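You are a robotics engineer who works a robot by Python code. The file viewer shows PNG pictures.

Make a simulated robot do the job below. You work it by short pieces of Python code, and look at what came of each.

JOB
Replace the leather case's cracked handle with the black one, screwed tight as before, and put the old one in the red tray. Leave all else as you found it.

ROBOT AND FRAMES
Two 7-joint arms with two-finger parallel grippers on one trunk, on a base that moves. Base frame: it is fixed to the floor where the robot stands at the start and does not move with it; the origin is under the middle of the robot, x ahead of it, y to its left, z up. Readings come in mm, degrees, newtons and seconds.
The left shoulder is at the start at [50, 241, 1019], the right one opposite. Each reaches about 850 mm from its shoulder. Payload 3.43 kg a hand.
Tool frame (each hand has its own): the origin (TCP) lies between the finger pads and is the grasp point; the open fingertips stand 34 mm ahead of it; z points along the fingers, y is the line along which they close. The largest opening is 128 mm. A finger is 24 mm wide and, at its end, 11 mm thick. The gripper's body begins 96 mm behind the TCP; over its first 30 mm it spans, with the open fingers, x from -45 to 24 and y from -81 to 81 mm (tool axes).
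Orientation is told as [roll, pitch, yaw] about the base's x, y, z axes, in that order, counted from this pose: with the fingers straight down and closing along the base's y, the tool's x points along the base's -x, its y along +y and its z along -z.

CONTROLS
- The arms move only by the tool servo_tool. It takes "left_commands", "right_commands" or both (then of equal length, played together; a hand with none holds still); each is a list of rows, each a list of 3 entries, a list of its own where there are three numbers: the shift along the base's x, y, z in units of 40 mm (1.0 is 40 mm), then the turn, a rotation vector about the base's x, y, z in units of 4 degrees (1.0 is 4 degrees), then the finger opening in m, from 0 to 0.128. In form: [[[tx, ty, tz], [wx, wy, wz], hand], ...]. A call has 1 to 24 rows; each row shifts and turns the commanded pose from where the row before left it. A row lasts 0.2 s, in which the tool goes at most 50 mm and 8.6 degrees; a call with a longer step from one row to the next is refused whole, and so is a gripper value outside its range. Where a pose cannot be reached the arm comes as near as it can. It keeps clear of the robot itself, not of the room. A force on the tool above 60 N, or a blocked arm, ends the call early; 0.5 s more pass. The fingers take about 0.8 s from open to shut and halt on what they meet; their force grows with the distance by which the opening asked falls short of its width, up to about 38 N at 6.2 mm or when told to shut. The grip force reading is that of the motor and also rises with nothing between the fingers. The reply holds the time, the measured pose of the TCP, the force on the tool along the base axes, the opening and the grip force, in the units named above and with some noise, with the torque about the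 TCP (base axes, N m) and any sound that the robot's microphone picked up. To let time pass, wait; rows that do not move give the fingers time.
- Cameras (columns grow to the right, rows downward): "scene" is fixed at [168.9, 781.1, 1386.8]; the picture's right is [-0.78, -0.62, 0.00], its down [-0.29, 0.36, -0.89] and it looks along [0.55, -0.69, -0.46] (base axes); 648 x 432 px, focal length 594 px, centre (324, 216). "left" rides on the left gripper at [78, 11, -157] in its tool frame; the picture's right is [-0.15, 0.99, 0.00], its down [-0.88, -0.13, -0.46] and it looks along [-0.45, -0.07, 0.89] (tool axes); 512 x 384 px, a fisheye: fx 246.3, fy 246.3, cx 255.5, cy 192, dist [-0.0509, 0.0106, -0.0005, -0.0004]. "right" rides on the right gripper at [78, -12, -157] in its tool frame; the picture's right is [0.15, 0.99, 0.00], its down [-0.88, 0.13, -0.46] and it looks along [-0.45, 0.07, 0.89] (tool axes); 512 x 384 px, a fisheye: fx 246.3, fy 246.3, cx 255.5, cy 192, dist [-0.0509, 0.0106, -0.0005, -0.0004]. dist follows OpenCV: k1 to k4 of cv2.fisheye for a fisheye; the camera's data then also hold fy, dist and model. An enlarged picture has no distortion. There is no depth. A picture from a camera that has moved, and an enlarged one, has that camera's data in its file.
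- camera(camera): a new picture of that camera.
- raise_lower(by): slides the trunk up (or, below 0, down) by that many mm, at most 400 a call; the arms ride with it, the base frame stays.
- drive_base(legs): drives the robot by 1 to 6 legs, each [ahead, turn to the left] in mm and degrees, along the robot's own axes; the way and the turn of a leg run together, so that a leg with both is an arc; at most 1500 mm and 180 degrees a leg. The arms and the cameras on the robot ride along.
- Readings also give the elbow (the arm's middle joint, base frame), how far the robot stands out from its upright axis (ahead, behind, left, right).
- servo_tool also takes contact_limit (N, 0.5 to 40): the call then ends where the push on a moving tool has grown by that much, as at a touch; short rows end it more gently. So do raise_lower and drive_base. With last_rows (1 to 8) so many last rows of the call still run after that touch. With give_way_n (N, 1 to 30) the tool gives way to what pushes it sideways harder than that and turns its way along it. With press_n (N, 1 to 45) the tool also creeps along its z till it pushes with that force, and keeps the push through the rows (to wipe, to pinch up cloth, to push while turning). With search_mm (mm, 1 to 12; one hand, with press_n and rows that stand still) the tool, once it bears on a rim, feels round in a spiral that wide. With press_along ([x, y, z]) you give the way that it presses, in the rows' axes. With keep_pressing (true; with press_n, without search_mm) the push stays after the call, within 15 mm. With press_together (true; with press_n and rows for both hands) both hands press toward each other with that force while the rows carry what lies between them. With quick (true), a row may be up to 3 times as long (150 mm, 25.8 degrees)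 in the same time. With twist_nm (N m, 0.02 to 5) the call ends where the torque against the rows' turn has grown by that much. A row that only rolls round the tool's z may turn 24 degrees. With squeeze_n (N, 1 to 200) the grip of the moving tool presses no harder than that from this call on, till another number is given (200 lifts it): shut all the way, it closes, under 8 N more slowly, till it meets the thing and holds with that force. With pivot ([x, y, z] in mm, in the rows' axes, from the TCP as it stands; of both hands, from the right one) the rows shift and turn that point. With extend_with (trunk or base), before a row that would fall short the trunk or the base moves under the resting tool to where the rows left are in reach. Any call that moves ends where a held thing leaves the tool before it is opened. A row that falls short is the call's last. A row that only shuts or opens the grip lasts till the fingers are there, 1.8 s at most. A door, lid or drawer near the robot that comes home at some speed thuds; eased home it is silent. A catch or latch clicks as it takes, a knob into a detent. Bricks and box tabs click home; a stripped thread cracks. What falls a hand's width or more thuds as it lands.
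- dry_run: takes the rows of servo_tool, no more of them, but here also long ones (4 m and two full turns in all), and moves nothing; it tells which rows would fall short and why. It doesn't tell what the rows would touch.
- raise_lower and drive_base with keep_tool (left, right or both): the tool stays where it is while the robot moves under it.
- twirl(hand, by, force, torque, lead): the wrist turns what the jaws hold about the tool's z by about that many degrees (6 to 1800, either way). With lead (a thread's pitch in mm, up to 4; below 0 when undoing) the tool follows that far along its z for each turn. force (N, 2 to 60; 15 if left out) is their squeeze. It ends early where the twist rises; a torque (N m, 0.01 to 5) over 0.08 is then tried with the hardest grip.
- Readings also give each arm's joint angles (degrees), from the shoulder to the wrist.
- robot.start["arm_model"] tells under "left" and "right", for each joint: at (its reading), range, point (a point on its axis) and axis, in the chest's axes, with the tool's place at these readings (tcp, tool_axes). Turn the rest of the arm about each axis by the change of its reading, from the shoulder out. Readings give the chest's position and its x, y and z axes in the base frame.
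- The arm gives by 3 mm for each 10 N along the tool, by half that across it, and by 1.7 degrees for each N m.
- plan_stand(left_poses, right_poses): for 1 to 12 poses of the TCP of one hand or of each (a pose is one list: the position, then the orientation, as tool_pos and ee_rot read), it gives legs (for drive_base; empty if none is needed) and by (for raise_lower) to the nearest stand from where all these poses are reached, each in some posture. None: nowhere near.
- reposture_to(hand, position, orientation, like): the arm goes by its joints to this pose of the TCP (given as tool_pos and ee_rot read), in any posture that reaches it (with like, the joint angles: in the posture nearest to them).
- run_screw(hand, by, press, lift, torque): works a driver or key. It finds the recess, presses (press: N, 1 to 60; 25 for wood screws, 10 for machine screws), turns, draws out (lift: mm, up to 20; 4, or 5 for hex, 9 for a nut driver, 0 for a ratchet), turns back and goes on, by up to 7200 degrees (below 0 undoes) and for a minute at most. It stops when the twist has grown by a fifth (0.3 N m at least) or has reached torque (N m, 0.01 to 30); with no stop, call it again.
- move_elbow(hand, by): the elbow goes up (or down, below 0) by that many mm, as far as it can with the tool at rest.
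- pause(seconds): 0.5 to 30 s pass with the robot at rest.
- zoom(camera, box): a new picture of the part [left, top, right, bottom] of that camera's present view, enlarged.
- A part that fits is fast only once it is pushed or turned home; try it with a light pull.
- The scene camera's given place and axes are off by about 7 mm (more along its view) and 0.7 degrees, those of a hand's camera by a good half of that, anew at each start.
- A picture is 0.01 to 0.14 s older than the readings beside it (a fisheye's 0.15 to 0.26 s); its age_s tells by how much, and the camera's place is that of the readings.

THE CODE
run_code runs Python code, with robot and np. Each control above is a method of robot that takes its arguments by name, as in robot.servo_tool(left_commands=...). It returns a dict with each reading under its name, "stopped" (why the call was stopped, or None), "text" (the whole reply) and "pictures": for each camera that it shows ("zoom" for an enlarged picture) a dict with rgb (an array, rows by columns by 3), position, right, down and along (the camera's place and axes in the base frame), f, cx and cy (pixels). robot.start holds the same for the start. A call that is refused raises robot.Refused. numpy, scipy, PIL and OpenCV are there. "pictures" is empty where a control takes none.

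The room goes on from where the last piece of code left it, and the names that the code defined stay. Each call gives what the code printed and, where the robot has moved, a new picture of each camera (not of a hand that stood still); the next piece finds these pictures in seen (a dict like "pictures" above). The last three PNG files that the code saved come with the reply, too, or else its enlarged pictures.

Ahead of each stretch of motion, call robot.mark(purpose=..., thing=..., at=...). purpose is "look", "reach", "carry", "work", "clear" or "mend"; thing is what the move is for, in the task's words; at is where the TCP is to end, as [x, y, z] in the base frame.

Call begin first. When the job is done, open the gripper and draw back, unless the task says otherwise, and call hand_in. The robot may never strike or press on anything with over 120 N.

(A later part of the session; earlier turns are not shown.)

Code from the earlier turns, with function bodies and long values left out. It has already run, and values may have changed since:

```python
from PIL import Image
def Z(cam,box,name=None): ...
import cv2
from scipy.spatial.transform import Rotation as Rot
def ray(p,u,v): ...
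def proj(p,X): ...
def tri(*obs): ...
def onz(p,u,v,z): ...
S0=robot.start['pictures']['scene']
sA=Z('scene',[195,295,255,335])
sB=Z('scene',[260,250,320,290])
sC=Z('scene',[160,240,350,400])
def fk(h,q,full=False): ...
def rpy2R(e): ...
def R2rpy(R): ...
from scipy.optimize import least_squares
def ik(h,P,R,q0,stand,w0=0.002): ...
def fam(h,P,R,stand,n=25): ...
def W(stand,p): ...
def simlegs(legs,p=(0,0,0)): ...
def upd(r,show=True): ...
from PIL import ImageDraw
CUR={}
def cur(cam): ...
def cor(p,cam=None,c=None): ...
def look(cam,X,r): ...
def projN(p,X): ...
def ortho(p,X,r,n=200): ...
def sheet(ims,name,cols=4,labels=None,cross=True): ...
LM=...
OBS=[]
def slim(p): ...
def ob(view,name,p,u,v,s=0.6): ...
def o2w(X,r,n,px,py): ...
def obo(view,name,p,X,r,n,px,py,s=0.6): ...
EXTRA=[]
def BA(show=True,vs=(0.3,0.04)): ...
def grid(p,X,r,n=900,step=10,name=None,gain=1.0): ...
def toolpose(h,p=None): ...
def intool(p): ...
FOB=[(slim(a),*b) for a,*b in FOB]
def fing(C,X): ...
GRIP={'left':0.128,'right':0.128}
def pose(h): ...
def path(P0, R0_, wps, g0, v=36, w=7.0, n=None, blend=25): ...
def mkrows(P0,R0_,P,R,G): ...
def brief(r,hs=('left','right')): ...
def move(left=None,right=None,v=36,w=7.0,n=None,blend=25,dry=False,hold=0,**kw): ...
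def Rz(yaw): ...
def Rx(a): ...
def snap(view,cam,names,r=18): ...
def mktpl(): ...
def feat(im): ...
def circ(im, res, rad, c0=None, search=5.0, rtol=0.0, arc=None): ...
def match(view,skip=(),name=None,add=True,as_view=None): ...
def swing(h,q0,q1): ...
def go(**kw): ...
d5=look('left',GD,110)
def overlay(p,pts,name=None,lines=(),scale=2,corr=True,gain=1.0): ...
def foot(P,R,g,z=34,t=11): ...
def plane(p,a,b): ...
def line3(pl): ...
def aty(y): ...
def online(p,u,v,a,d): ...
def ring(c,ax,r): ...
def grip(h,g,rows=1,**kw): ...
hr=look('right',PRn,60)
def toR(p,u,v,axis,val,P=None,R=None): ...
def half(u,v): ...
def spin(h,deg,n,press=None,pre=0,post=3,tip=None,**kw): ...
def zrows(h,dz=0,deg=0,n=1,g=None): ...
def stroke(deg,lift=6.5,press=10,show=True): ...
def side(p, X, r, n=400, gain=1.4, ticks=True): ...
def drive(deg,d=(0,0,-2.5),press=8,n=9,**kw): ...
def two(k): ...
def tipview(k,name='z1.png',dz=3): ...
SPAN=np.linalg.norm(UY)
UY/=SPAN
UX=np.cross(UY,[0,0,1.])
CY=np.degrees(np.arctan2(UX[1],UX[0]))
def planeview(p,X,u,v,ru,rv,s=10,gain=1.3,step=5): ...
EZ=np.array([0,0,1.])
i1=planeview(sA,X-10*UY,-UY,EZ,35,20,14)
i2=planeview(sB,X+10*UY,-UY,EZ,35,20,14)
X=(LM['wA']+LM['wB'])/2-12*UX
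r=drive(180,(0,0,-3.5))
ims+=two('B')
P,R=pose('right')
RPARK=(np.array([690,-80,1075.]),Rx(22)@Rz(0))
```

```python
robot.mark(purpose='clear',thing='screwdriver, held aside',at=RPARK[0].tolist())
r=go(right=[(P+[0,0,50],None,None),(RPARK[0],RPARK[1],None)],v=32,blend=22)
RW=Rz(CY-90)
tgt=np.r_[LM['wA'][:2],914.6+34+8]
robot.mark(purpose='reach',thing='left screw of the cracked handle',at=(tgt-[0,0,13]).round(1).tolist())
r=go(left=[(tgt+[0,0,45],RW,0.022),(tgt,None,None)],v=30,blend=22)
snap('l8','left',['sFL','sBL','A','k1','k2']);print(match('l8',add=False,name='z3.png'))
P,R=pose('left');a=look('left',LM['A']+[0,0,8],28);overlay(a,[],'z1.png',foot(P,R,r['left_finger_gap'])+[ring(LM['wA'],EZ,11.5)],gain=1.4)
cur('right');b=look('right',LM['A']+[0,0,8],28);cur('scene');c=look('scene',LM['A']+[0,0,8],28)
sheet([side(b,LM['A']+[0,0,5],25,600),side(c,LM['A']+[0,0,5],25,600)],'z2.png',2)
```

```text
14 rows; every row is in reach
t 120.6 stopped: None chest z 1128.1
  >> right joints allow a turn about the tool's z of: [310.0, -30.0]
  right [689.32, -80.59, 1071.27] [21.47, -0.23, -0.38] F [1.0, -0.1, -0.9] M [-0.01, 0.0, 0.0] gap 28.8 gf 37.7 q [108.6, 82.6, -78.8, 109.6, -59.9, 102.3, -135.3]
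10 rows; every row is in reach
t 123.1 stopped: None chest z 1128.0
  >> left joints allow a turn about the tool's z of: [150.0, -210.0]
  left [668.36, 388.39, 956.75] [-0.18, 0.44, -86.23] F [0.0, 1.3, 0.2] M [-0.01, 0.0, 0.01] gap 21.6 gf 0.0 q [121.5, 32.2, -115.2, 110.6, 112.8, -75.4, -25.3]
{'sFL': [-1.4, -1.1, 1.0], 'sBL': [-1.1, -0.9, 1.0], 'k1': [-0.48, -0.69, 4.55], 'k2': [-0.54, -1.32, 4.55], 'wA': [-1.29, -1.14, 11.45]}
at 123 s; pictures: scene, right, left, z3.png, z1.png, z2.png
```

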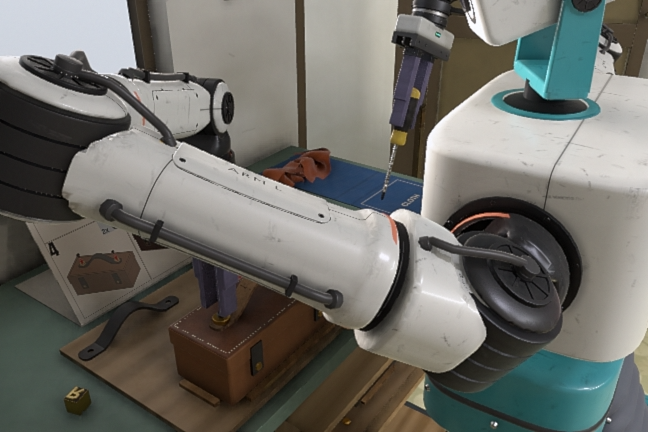

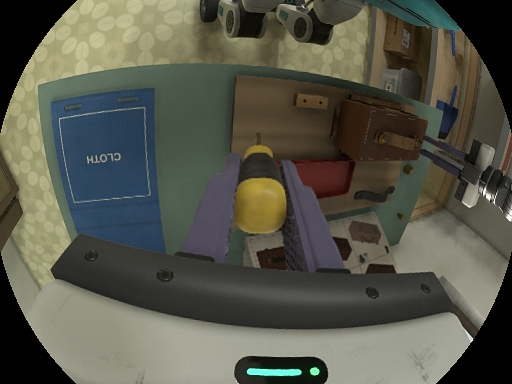

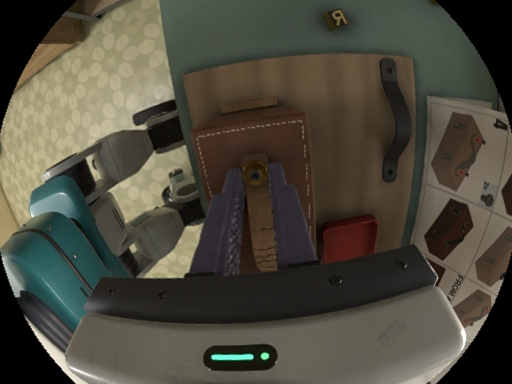

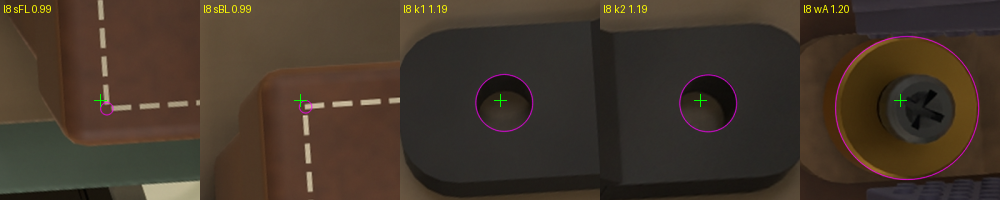

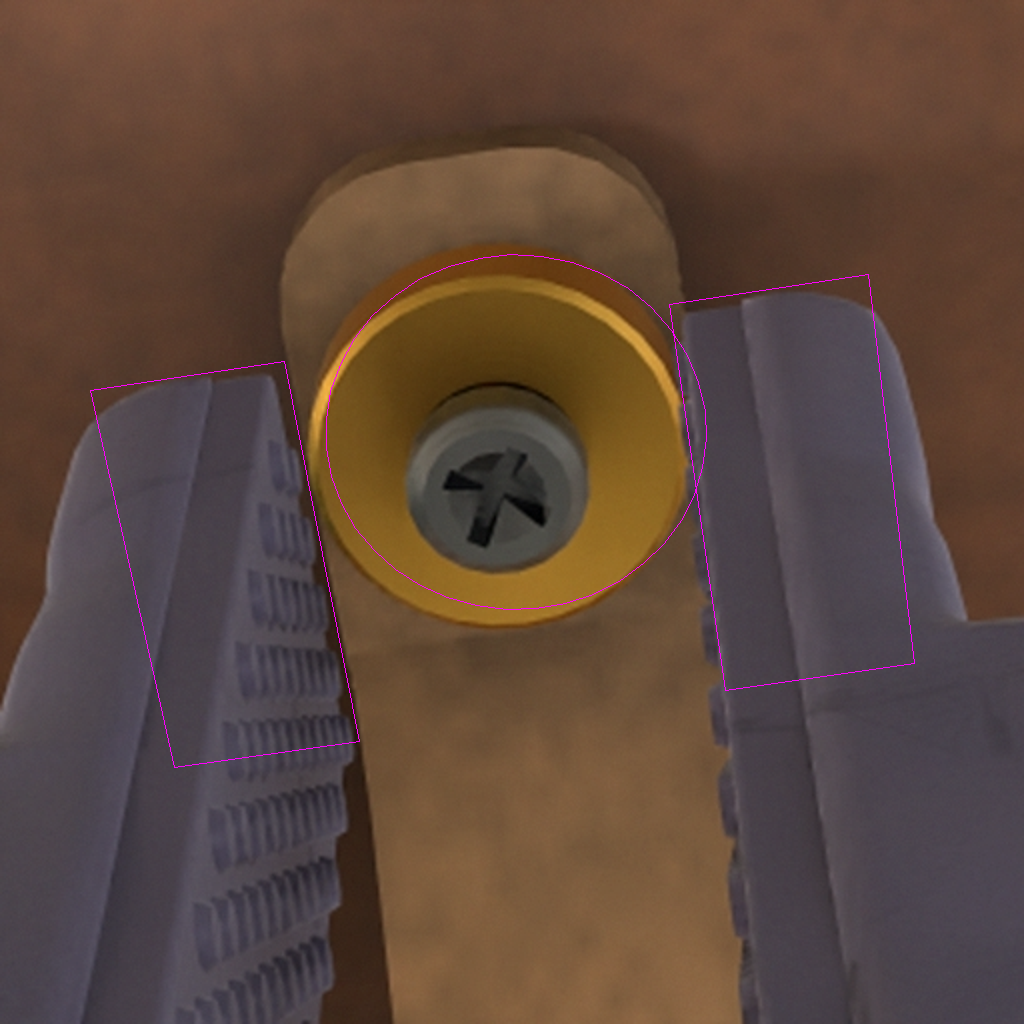

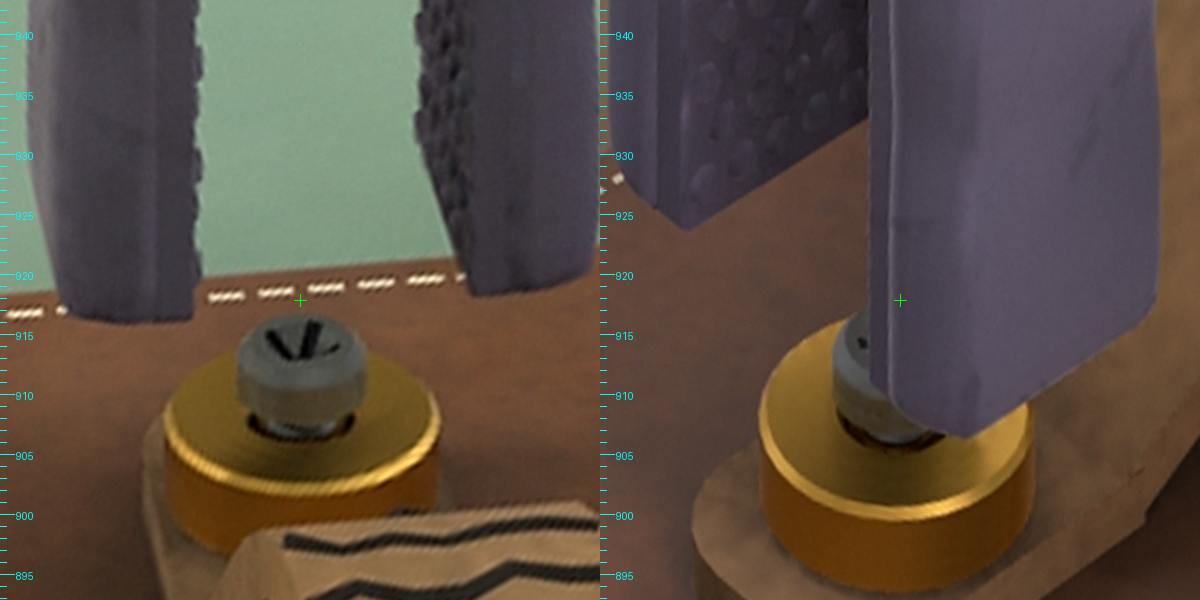

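```python
FOB+=[(slim(a),*half(274,376),(1,-1),21.6),(slim(a),*half(683,317),(1,1),21.6),(slim(hr),*half(337,321),(1,-1),52.9),(slim(hr),*half(688,376),(1,1),52.9),(slim(hr),*half(657,512),(-1,1),52.9)]
FOB=[f for f in FOB if not(f[0]['cam']=='left' and f[3]==(-1,1))]
def fing(C,X):
    out=[]
    for p,u,v,(sx,sy),g in FOB:
        o,d=ray(cor(intool(p),c=C[p['cam']]),u,v);P=np.array([11.8*sx,(g/2+.65)*sy,34]);out+=list(np.cross(P-o,d)/0.15)
    return out
EXTRA[:]=[fing];match('l8');OBS[:]=[o for o in OBS if not(o[0]=='l6' and o[1]=='k2')]
snap('r8','right',['sFL','sBL','sFR','sBR','A','B','k1','k2','h1','h2']);print(match('r8'))
BA(vs=(.7,.1))
for p,u,v,s,g in FOB: print(p['cam'],s,g,np.round(onz(cor(intool(p)),u,v,34),2).tolist())
def locate(h,names,view='tmp',name=None,skip=()):
    snap(view,h,names);res=match(view,add=False,name=name,skip=skip);P,R=pose(h);pc=cor(CUR[h]);C=pc['position']
    ks=[k for k in res];X=np.array([LM[k] for k in ks]);D=X+np.array([res[k][:2]+[0] for k in ks])-C;D/=np.linalg.norm(D,axis=1)[:,None]
    def f(x):
        Rr=Rot.from_rotvec(np.radians(x[3:]));c=P+x[:3]+Rr.apply(C-P);d=X-c;d/=np.linalg.norm(d,axis=1)[:,None]
        return np.r_[(d-Rr.apply(D)).ravel()*1000/.5,x[:3]/.8,x[3:]/.1]
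    s=least_squares(f,np.zeros(6),loss='soft_l1',f_scale=2)
    print('locate',np.round(s.x,2).tolist(),{k:round(float(e),1) for k,e in zip(ks,np.linalg.norm(s.fun[:-6].reshape(-1,3),axis=1)*.5)})
    return P+s.x[:3],Rot.from_rotvec(np.radians(s.x[3:])).as_matrix()@R
Pt,Rt=locate('left',['sFL','sBL','A','k1','k2']);print(Pt,R2rpy(Rt),'fingertip centre',np.round(Pt+34*Rt[:,2]-LM['wA'],2).tolist())
```

```text
{'sFL': [-0.1, -0.2, 1.0], 'sBL': [0.0, -0.6, 1.0], 'sFR': [0.0, -0.6, 1.0], 'sBR': [-0.1, -0.8, 1.0], 'k1': [0.03, -0.15, 4.32], 'k2': [0.0, -0.36, 4.32], 'h1': [-0.33, -0.57, 3.28], 'h2': [-0.27, -0.57, 3.2], 'wA': [0.03, -0.21, 11.52], 'wB': [0.06, -0.24, 11.52]}
scene [-4.42, 1.36, -7.57, -0.52, -0.46, -0.04] +- [1.13, 1.23, 0.88, 0.08, 0.07, 0.06]
left [0.73, -5.63, -0.4, 0.29, -0.39, 0.25] +- [0.21, 0.21, 0.25, 0.06, 0.05, 0.05]
right [-1.94, 0.2, 12.67, 0.29, -0.31, -0.33] +- [0.19, 0.19, 0.2, 0.05, 0.05, 0.04]
A [668.2 388.5 912.6] +- [0.3 0.3 0.5]
B [677.7 243.  912.6] +- [0.4 0.4 0.5]
bBL [895.5 509.7 811.4] +- [0.6 0.5 0.6]
bFL [586.5 490.  811.4] +- [0.4 0.4 0.6]
bFR [620.3 -27.7 811.4] +- [0.5 0.7 0.6]
h1 [647.1 101.2 824.3] +- [0.4 0.4 0.5]
h2 [644.8 137.  824.3] +- [0.4 0.4 0.5]
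k1 [850.4 485.5 816.6] +- [0.4 0.3 0.5]
k2 [859.7 340.2 816.6] +- [0.4 0.3 0.5]
sBL [713.3 431.3 897.3] +- [0.3 0.3 0.4]
sBR [728.2 206.6 897.4] +- [0.3 0.3 0.4]
sFL [617.9 425.3 897.2] +- [0.3 0.3 0.4]
sFR [632.6 200.1 897.3] +- [0.3 0.3 0.4]
wA [668.3 388.5 907.9] +- [0.3 0.3 0.4]
wB [677.8 243.2 907.8] +- [0.3 0.3 0.4]
l0 [0.56, -0.08, 1.11, -0.18, -0.04, -0.08] rms mrad 2.33 []
l1 [0.52, -0.03, -0.08, -0.01, -0.04, 0.09] rms mrad 0.25 []
l2 [-0.27, -0.27, 0.16, -0.02, 0.01, 0.09] rms mrad 0.15 []
l3 [0.04, 0.76, 0.75, 0.04, -0.03, 0.18] rms mrad 0.22 []
l4 [-0.37, 0.52, 0.07, -0.08, -0.04, 0.03] rms mrad 0.15 []
l5 [0.01, 0.1, -0.56, -0.02, -0.05, -0.04] rms mrad 0.1 []
l6 [-0.84, -0.45, -0.91, 0.15, 0.06, -0.26] rms mrad 0.25 []
l8 [0.86, -0.82, 0.16, -0.01, -0.01, 0.05] rms mrad 0.18 []
r0 [-0.4, 1.18, -0.74, -0.11, -0.08, -0.29] rms mrad 1.17 []
r1 [0.21, -0.08, -0.44, -0.03, 0.04, 0.02] rms mrad 0.18 []
r2 [-0.62, -0.46, -0.08, -0.03, -0.06, 0.02] rms mrad 0.27 []
r3 [-0.09, 0.28, -0.34, 0.15, -0.11, -0.05] rms mrad 0.46 []
r6 [0.24, 0.3, -0.25, -0.06, 0.11, 0.06] rms mrad 0.17 []
r8 [0.33, 0.2, 0.3, -0.01, 0.03, -0.04] rms mrad 0.16 []
s [-0.0, 0.0, -0.0, -0.0, -0.0, -0.0] rms mrad 0.51 []
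right (1, -1) 128 [11.87, -64.54, 34.0]
right (-1, -1) 128 [-11.94, -64.61, 34.0]
right (1, 1) 128 [11.81, 64.68, 34.0]
right (-1, 1) 128 [-11.71, 64.68, 34.0]
left (1, -1) 128 [11.77, -64.71, 34.0]
left (-1, -1) 128 [-11.66, -64.7, 34.0]
left (1, 1) 128 [11.76, 64.64, 34.0]
left (1, -1) 21.6 [11.78, -11.38, 34.0]
left (1, 1) 21.6 [11.74, 11.5, 34.0]
right (1, -1) 52.9 [12.14, -27.42, 34.0]
right (1, 1) 52.9 [11.62, 27.05, 34.0]
right (-1, 1) 52.9 [-12.02, 27.29, 34.0]
locate [0.92, 0.6, -0.45, -0.02, 0.0, -0.05] {'sFL': 0.3, 'sBL': 0.2, 'k1': 0.2, 'k2': 0.1, 'wA': 0.1}
[669.3 389.  956.3] [ -0.2   0.4 -86.3] fingertip centre [0.89, 0.71, 14.44]
at 123 s; pictures: 503_zoom.png, 504_zoom.png, 505_zoom.png
```

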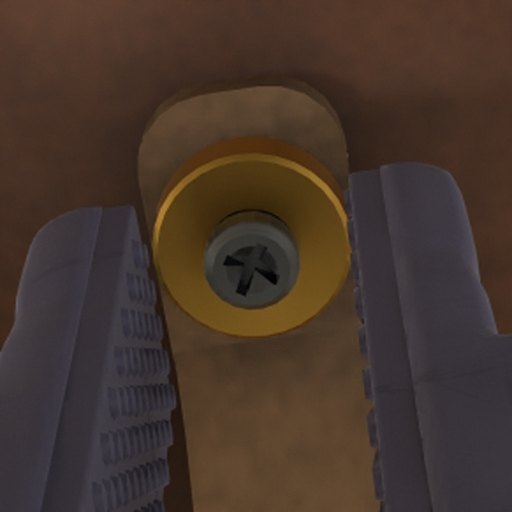

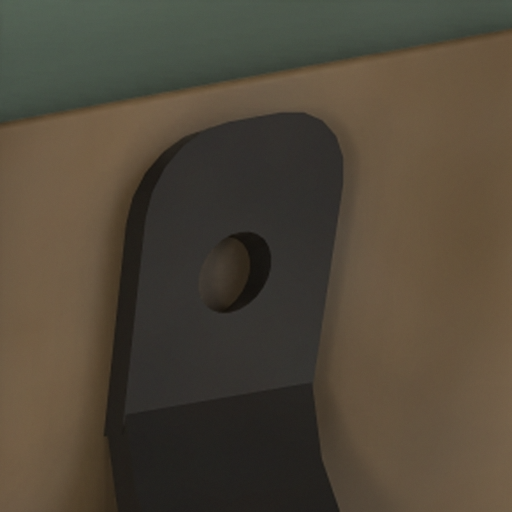

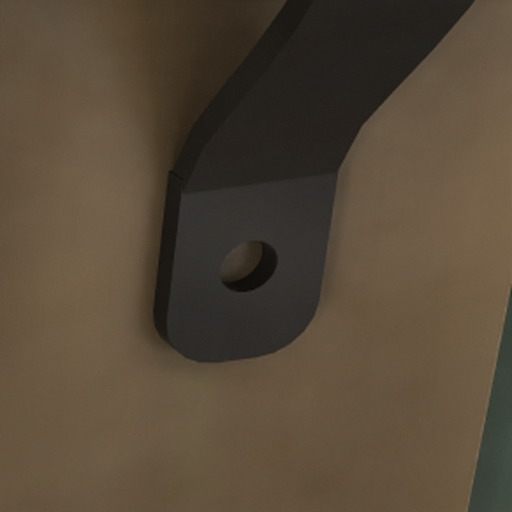

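```python
def rel(h,frm,wps,v=10,w=5,n=None,blend=20,hold=0,show=True,**kw):
    rows=mkrows(*frm,*path(*frm,wps,GRIP[h],v,w,n,blend));rows+=[[[0,0,0],[0,0,0],rows[-1][2]]]*hold
    assert len(rows)<=24,len(rows)
    if len(rows)>6:
        d=robot.dry_run(**{h+'_commands':rows})
        if 'every row' not in d['text']: raise RuntimeError(d['text'])
    r=upd(robot.servo_tool(**{h+'_commands':rows},**kw),False);GRIP[h]=rows[-1][2]
    if show:brief(r,[h])
    return r
def views(X,name='z1.png',r=25,dz=5):
    X=np.array(X,float);cur('left');cur('right');cur('scene');a=look('left',X+[0,0,dz],r);b=look('right',X+[0,0,dz],r*1.2);c=look('scene',X+[0,0,dz],r*1.2)
    sheet([np.clip(a['rgb']*1.4,0,255).astype(np.uint8),side(b,X+[0,0,dz],r,512),side(c,X+[0,0,dz],r,512)],name,3,cross=False);return a,b,c
LA=['sFL','sBL','A','k1','k2']
r=rel('left',(Pt,Rt),[(np.r_[LM['wA'][:2],909.7+34],RW,0.019)],v=6)
Pt,Rt=locate('left',LA);print(R2rpy(Rt),'fingertip centre',np.round(Pt+34*Rt[:,2]-LM['wA'],2).tolist())
views(LM['wA']);
```

```text
t 124.3 stopped: None chest z 1128.0
  >> left joints allow a turn about the tool's z of: [150.0, -210.0]
  left [667.65, 388.65, 944.47] [0.12, -0.07, -86.24] F [-0.7, -0.1, 0.0] M [0.0, 0.01, 0.0] gap 18.2 gf 0.1 q [120.3, 32.6, -115.8, 111.7, 111.0, -73.7, -24.4]
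locate [0.45, 0.24, -0.16, 0.02, 0.06, -0.03] {'sFL': 0.5, 'sBL': 0.2, 'k1': 0.1, 'k2': 0.2, 'wA': 0.6}
[  0.1  -0.  -86.3] fingertip centre [-0.13, 0.34, 2.46]
at 124 s; pictures: scene, left, z1.png
```

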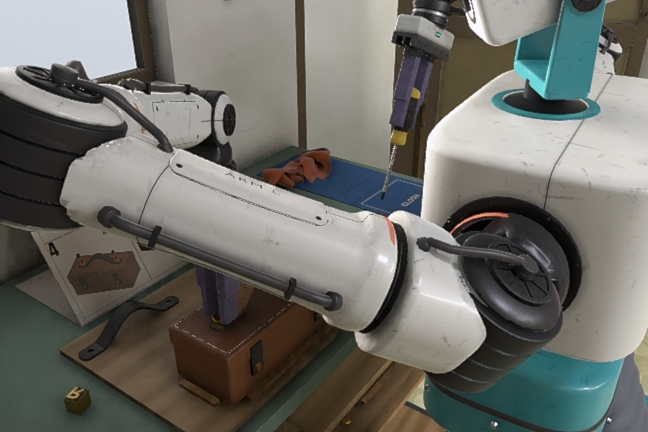

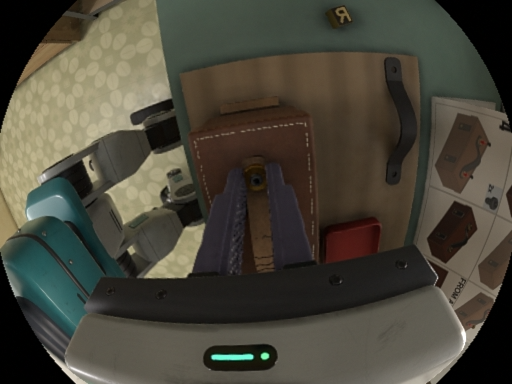

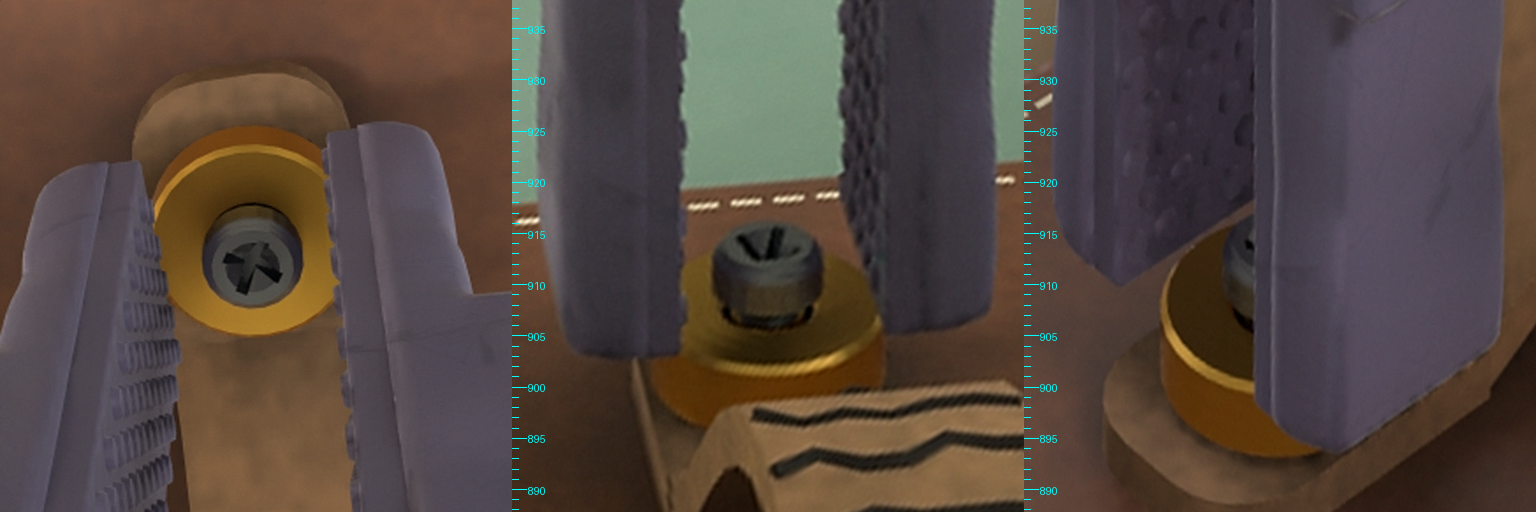

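```python
robot.mark(purpose='work',thing='spin the left screw out',at=[668.3,388.5,952])
r=upd(robot.servo_tool(left_commands=[[[0.1/40,-0.3/40,-0.7/40],[0,0,0],0.019]]),False)
r=upd(robot.twirl(hand='left',by=-900,force=12,lead=-1.0),False);brief(r,['left']);GRIP['left']=r['left_finger_gap']/1000
Pt,Rt=locate('left',LA+['sFR','sBR','B']);print(R2rpy(Rt),'fingertip centre',np.round(Pt+34*Rt[:,2]-LM['wA'],2).tolist())
views(LM['wA']);
```

```text
t 146.7 stopped: it has come off its thread and is still held chest z 1128.0
  >> fingers rolled: -550.0
  >> strokes: 4
  >> stopped: it has come off its thread and is still held
  left [667.07, 389.66, 948.86] [-0.07, 0.12, 104.21] F [-0.1, 0.9, 0.2] M [-0.01, -0.01, 0.01] gap 10.3 gf 14.1 q [105.1, 36.3, -97.0, 111.3, 102.0, -87.4, 169.7]
locate [1.31, -0.26, -0.66, 0.02, -0.04, -0.08] {'sFL': 0.4, 'sBL': 0.4, 'k1': 0.2, 'k2': 0.1, 'wA': 0.6}
[ -0.1   0.1 104.1] fingertip centre [0.2, 0.83, 6.35]
at 147 s; pictures: scene, left, z1.png
```

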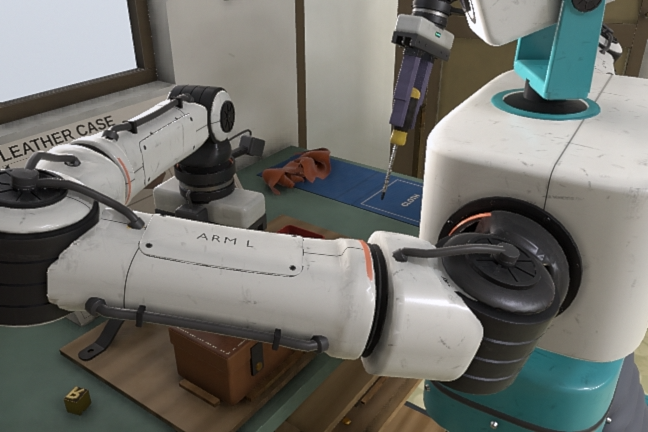

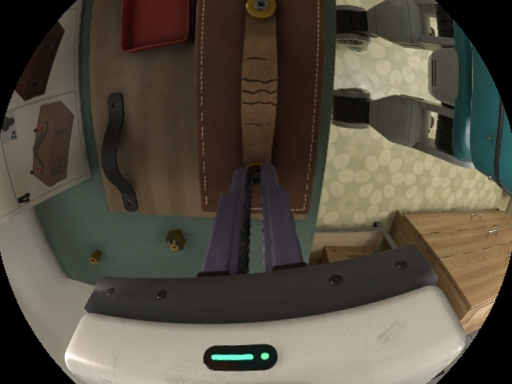

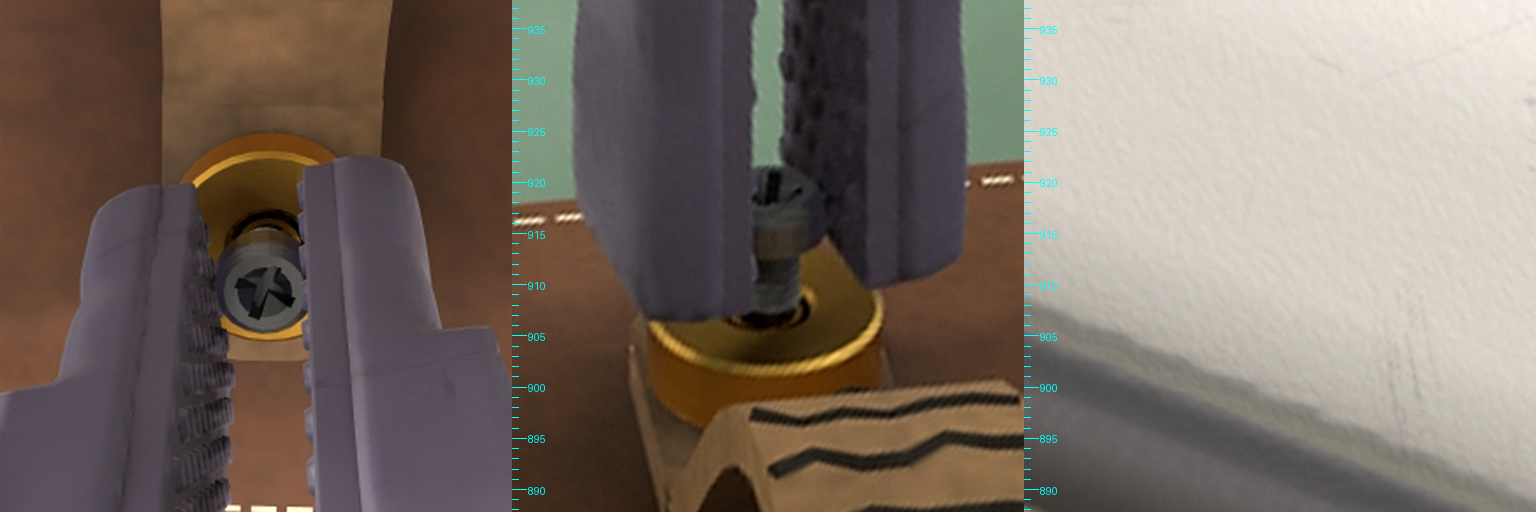

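```python
GRIP['left']=0.0
tgt=LM['h2']+[0,0,34+8+7]
robot.mark(purpose='carry',thing='left screw to the wooden block',at=(LM['h2']+[0,0,35]).round(1).tolist())
r=upd(robot.servo_tool(left_commands=zrows('left',2,0,1),squeeze_n=15),False);brief(r,['left'])
if 9<r['left_finger_gap']<11.5:
    P,R=pose('left')
    r=go(left=[(P+[0,0,50],None,None),(np.r_[tgt[:2],P[2]+42],Rz(20),None),(tgt,None,None)],v=26,w=7,blend=25)
    Pt,Rt=locate('left',['h1','h2','sFR','sBR','B','sFL','sBL'],name='z2.png');print(R2rpy(Rt),'fingertip centre',np.round(Pt+34*Rt[:,2]-LM['h2'],2).tolist())
    a,b,c=views(LM['h2'],dz=8)
```

```text
t 147.2 stopped: None chest z 1128.0
  >> left joints allow a turn about the tool's z of: [340.0, 0.0]
  left [668.27, 387.98, 950.73] [0.03, 0.05, 104.2] F [0.1, 0.5, -0.8] M [0.0, 0.02, 0.0] gap 10.3 gf 14.0 q [105.3, 36.3, -96.8, 111.2, 102.3, -87.6, 169.6]
20 rows; every row is in reach
t 151.6 stopped: None chest z 1126.0
  >> left joints allow a turn about the tool's z of: [270.0, -60.0]
  left [643.27, 137.3, 874.61] [-0.09, 0.01, 20.08] F [0.1, -0.2, -0.4] M [-0.04, -0.03, -0.04] gap 10.3 gf 13.7 q [94.3, -7.8, -97.1, 88.3, 94.5, -82.5, 107.3]
locate [1.03, 2.0, -0.18, -0.01, -0.08, -0.09] {'h1': 0.2, 'h2': 0.1, 'sFR': 0.4, 'sFL': 0.2, 'sBL': 0.1}
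[-0.1 -0.1 20. ] fingertip centre [-0.42, 2.23, 16.12]
at 152 s; pictures: scene, left, z2.png, z1.png
```

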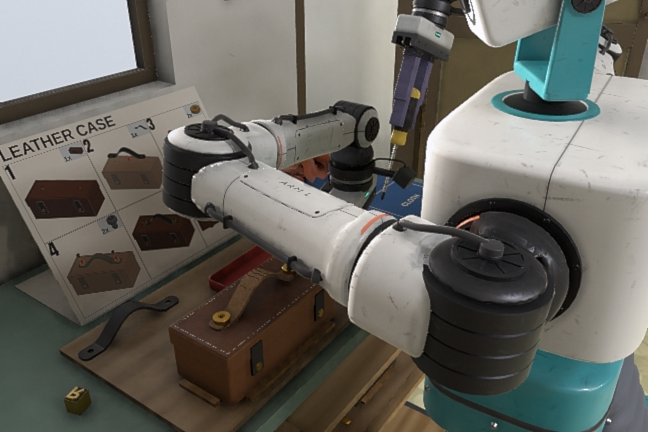

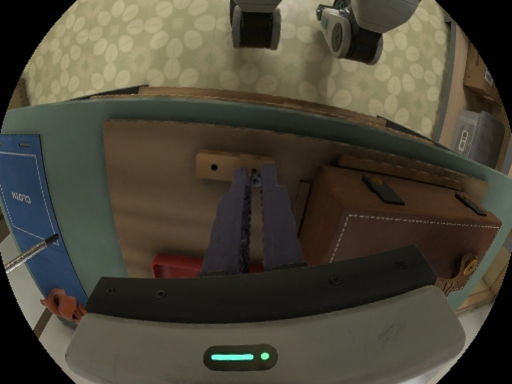

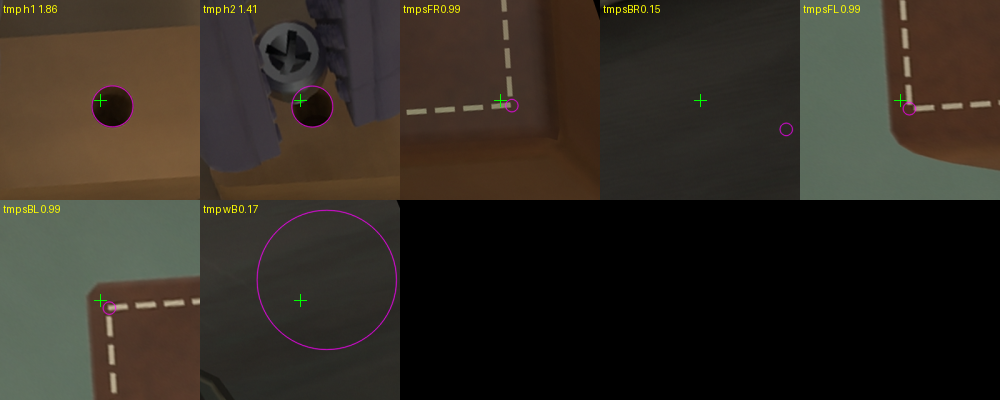

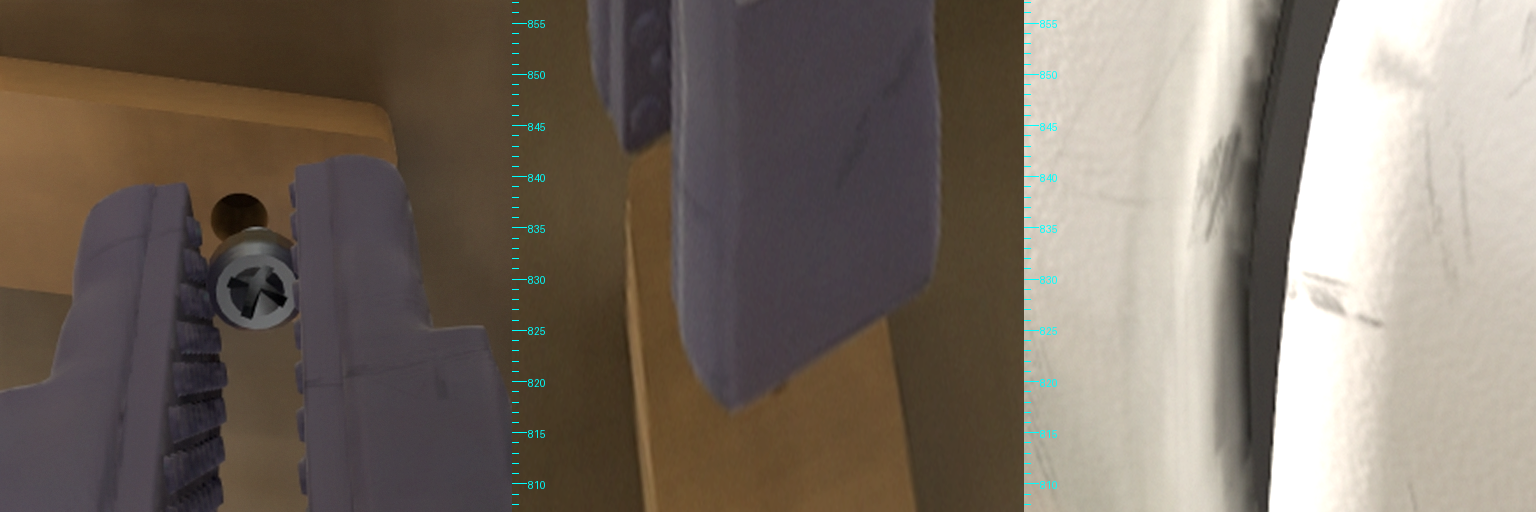

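```python
def screwview(z=28.6,x=0.0,L=8,tilt=0,name='z1.png'):
    P,R=pose('left');a=look('left',P+R@[0,0,32],12);t=cor(intool(a));ax=np.array([np.sin(np.radians(tilt)),0,np.cos(np.radians(tilt))]);c=np.array([x,0,z])
    im=overlay(t,[c],None,[ring(c,ax,4.3),ring(c+1.1*ax,ax,5.4),ring(c+4.3*ax,ax,5.4),ring(c+(4.3+L-.6)*ax,ax,2.9)],scale=4,corr=False,gain=1.8)
    u,v=(projN(t,c+3*ax)*4).astype(int);raw=np.array(Image.fromarray(np.clip(a['rgb']*1.8,0,255).astype(np.uint8)).resize((2048,2048),Image.BICUBIC))
    sheet([im[v-300:v+300,u-300:u+300],raw[v-300:v+300,u-300:u+300]],name,2,cross=False);return t,u-300,v-300
print([onz(cor(intool(a)),257,291,z) for z in(27.6,28.6,29.6)])
screwview();
```

```text
[array([ 1.2,  0.1, 27.6]), array([ 0.7,  0. , 28.6]), array([ 0.3, -0.1, 29.6])]
at 152 s; pictures: z1.png
```

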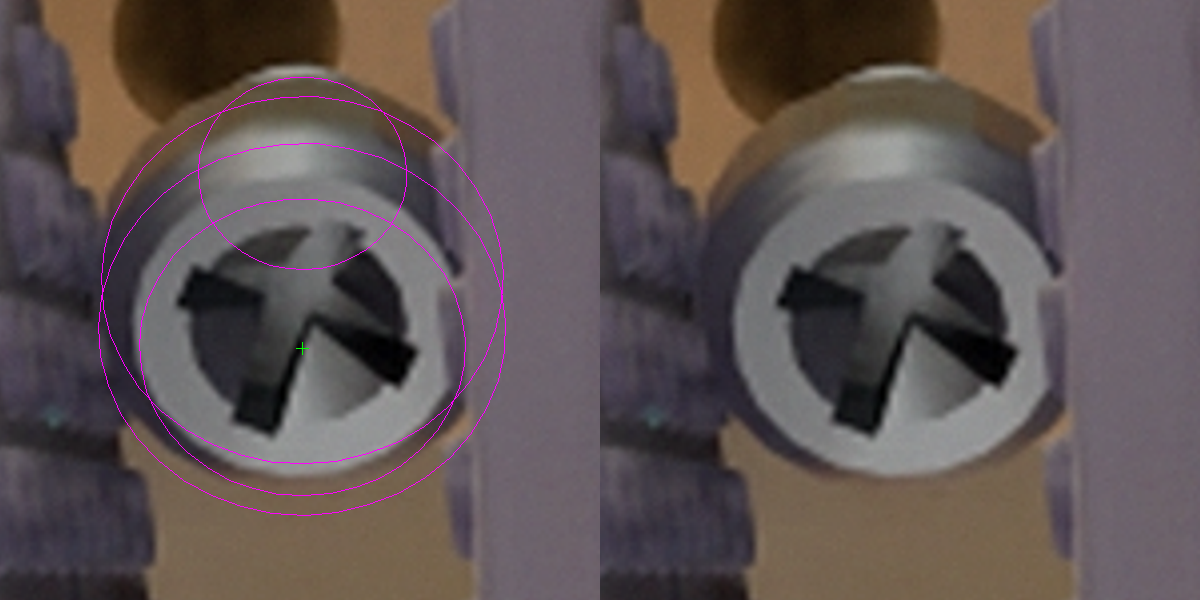

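```python
LH=['h1','h2','sFR','sFL','sBL']
ST_=np.array([0.6,0,40.6])
Rg=Rz(20);r=rel('left',(Pt,Rt),[(LM['h2']+[0,0,2]-Rg@ST_,Rg,None)],v=6)
Pt,Rt=locate('left',LH,skip=('h2',));e=Pt+Rt@ST_-LM['h2'];print('tip',np.round(e,2).tolist())
if np.linalg.norm(e[:2])<1.2:
    rows=[[[-e[0]/40,-e[1]/40,-1/40],[0,0,0],0.0]]+zrows('left',-(e[2]-1+6.2),0,4)
    r=upd(robot.servo_tool(left_commands=rows,contact_limit=4),False);brief(r,['left'])
    Pt,Rt=locate('left',LH,skip=('h2',));e=Pt+Rt@ST_-LM['h2'];print('tip',np.round(e,2).tolist())
screwview(x=0.6);views(LM['h2'],'z2.png');
```

```text
t 152.5 stopped: None chest z 1125.9
  >> left joints allow a turn about the tool's z of: [270.0, -60.0]
  left [644.75, 137.5, 866.05] [-0.06, -0.03, 20.0] F [-0.7, -0.6, 0.6] M [-0.03, 0.02, -0.02] gap 10.3 gf 13.9 q [93.5, -8.1, -97.7, 87.8, 93.8, -81.9, 107.1]
locate [0.75, 0.52, 0.92, -0.1, -0.08, -0.02] {'h1': 0.5, 'sFR': 0.4, 'sFL': 0.1, 'sBL': 0.1}
tip [0.26, 0.7, 2.06]
t 153.8 stopped: None chest z 1126.0
  >> left joints allow a turn about the tool's z of: [270.0, -60.0]
  left [646.17, 135.72, 858.85] [-0.02, -0.11, 20.17] F [0.3, 0.0, 2.8] M [0.01, 0.04, 0.0] gap 10.3 gf 13.8 q [92.7, -8.4, -98.4, 87.4, 93.1, -81.4, 107.1]
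locate [-0.55, 1.21, 0.64, -0.13, -0.03, -0.12] {'h1': 0.3, 'sFR': 0.4, 'sBL': 0.4}
tip [0.4, -0.36, -5.42]
at 154 s; pictures: scene, left, z1.png, z2.png
```

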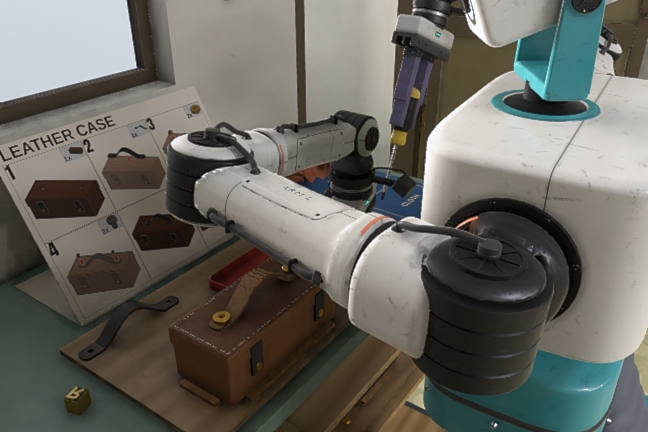

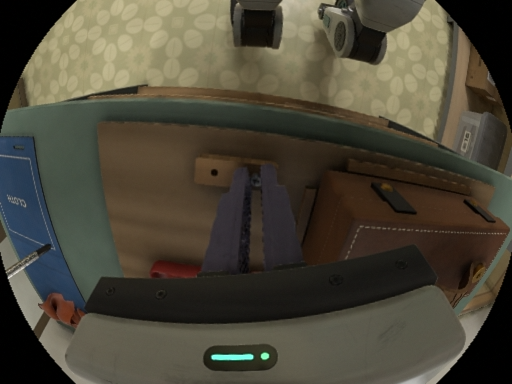

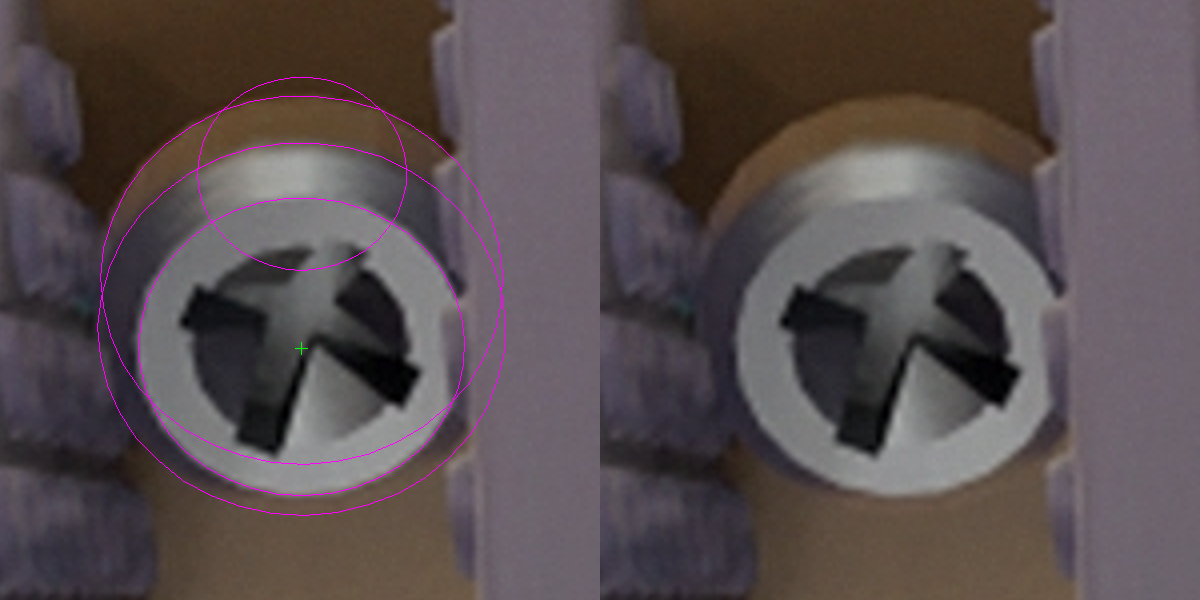

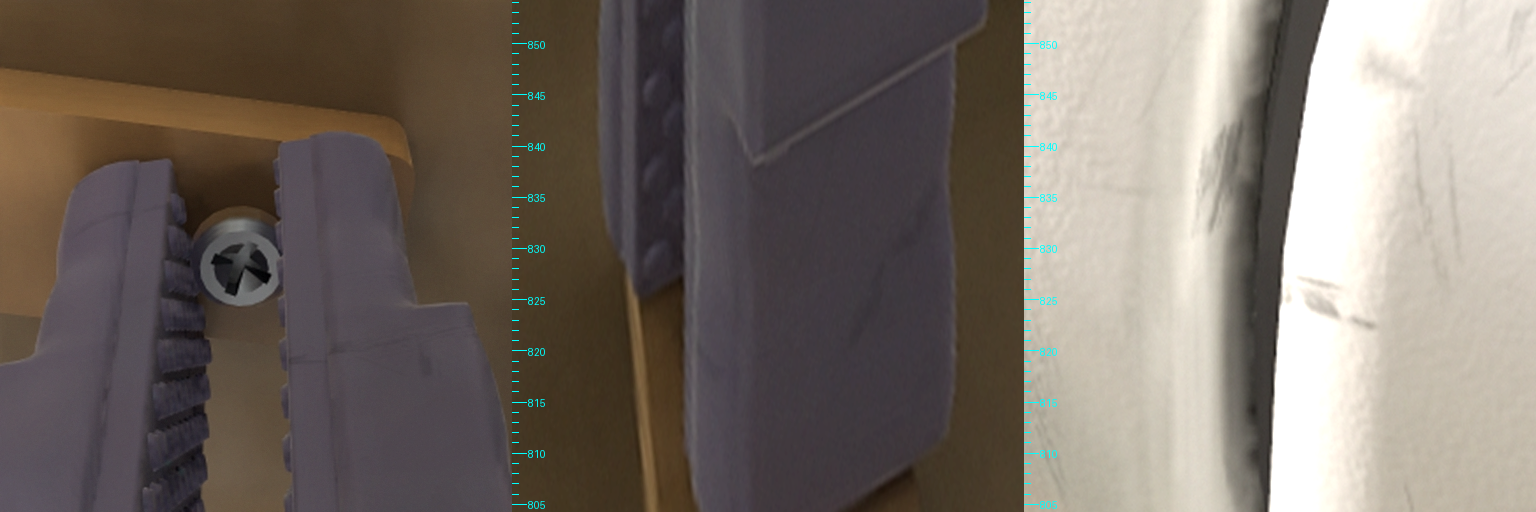

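```python
robot.mark(purpose='clear',thing='left screw, standing in the block',at=[645,137,900])
r=grip('left',0.019)
P,R=pose('left');tgt=np.r_[LM['wB'][:2],914.6+34+4]
robot.mark(purpose='reach',thing='right screw of the cracked handle',at=(tgt-[0,0,9]).round(1).tolist())
R0w=Rz(CY)
r=go(left=[(np.r_[P[:2],975],None,None),(np.r_[tgt[:2],975],R0w,None),(tgt,None,None)],v=28,blend=30)
LB=['h1','sFR','sFL','sBR','sBL','B','A']
Pt,Rt=locate('left',LB,name='z2.png');print(R2rpy(Rt),'fingertip centre',np.round(Pt+34*Rt[:,2]-LM['wB'],2).tolist())
views(LM['wB']);views(LM['h2'],'z3.png',r=15,dz=3);
```

```text
t 154.4 stopped: None chest z 1126.0
  >> left joints allow a turn about the tool's z of: [270.0, -60.0]
  left [646.08, 135.77, 858.86] [0.0, -0.12, 20.16] F [-0.2, -0.1, 3.2] M [0.02, 0.02, -0.01] gap 18.9 gf 0.1 q [92.7, -8.4, -98.4, 87.4, 93.1, -81.4, 107.1]
11 rows; every row is in reach
t 157.1 stopped: None chest z 1127.2
  >> left joints allow a turn about the tool's z of: [250.0, -90.0]
  left [676.27, 241.31, 951.34] [-0.27, 0.31, 3.67] F [-0.1, -0.7, -0.3] M [-0.03, 0.01, -0.03] gap 19.2 gf 0.1 q [98.0, 10.4, -88.2, 96.7, 98.6, -92.2, 81.8]
locate [0.5, 1.35, 0.1, -0.03, -0.02, -0.17] {'h1': 0.2, 'sFR': 0.5, 'sFL': 0.2, 'sBL': 0.1, 'wA': 0.1, 'wB': 0.4}
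[-0.3  0.3  3.5] fingertip centre [-1.17, -0.74, 9.6]
at 157 s; pictures: scene, left, z2.png, z1.png, z3.png
```

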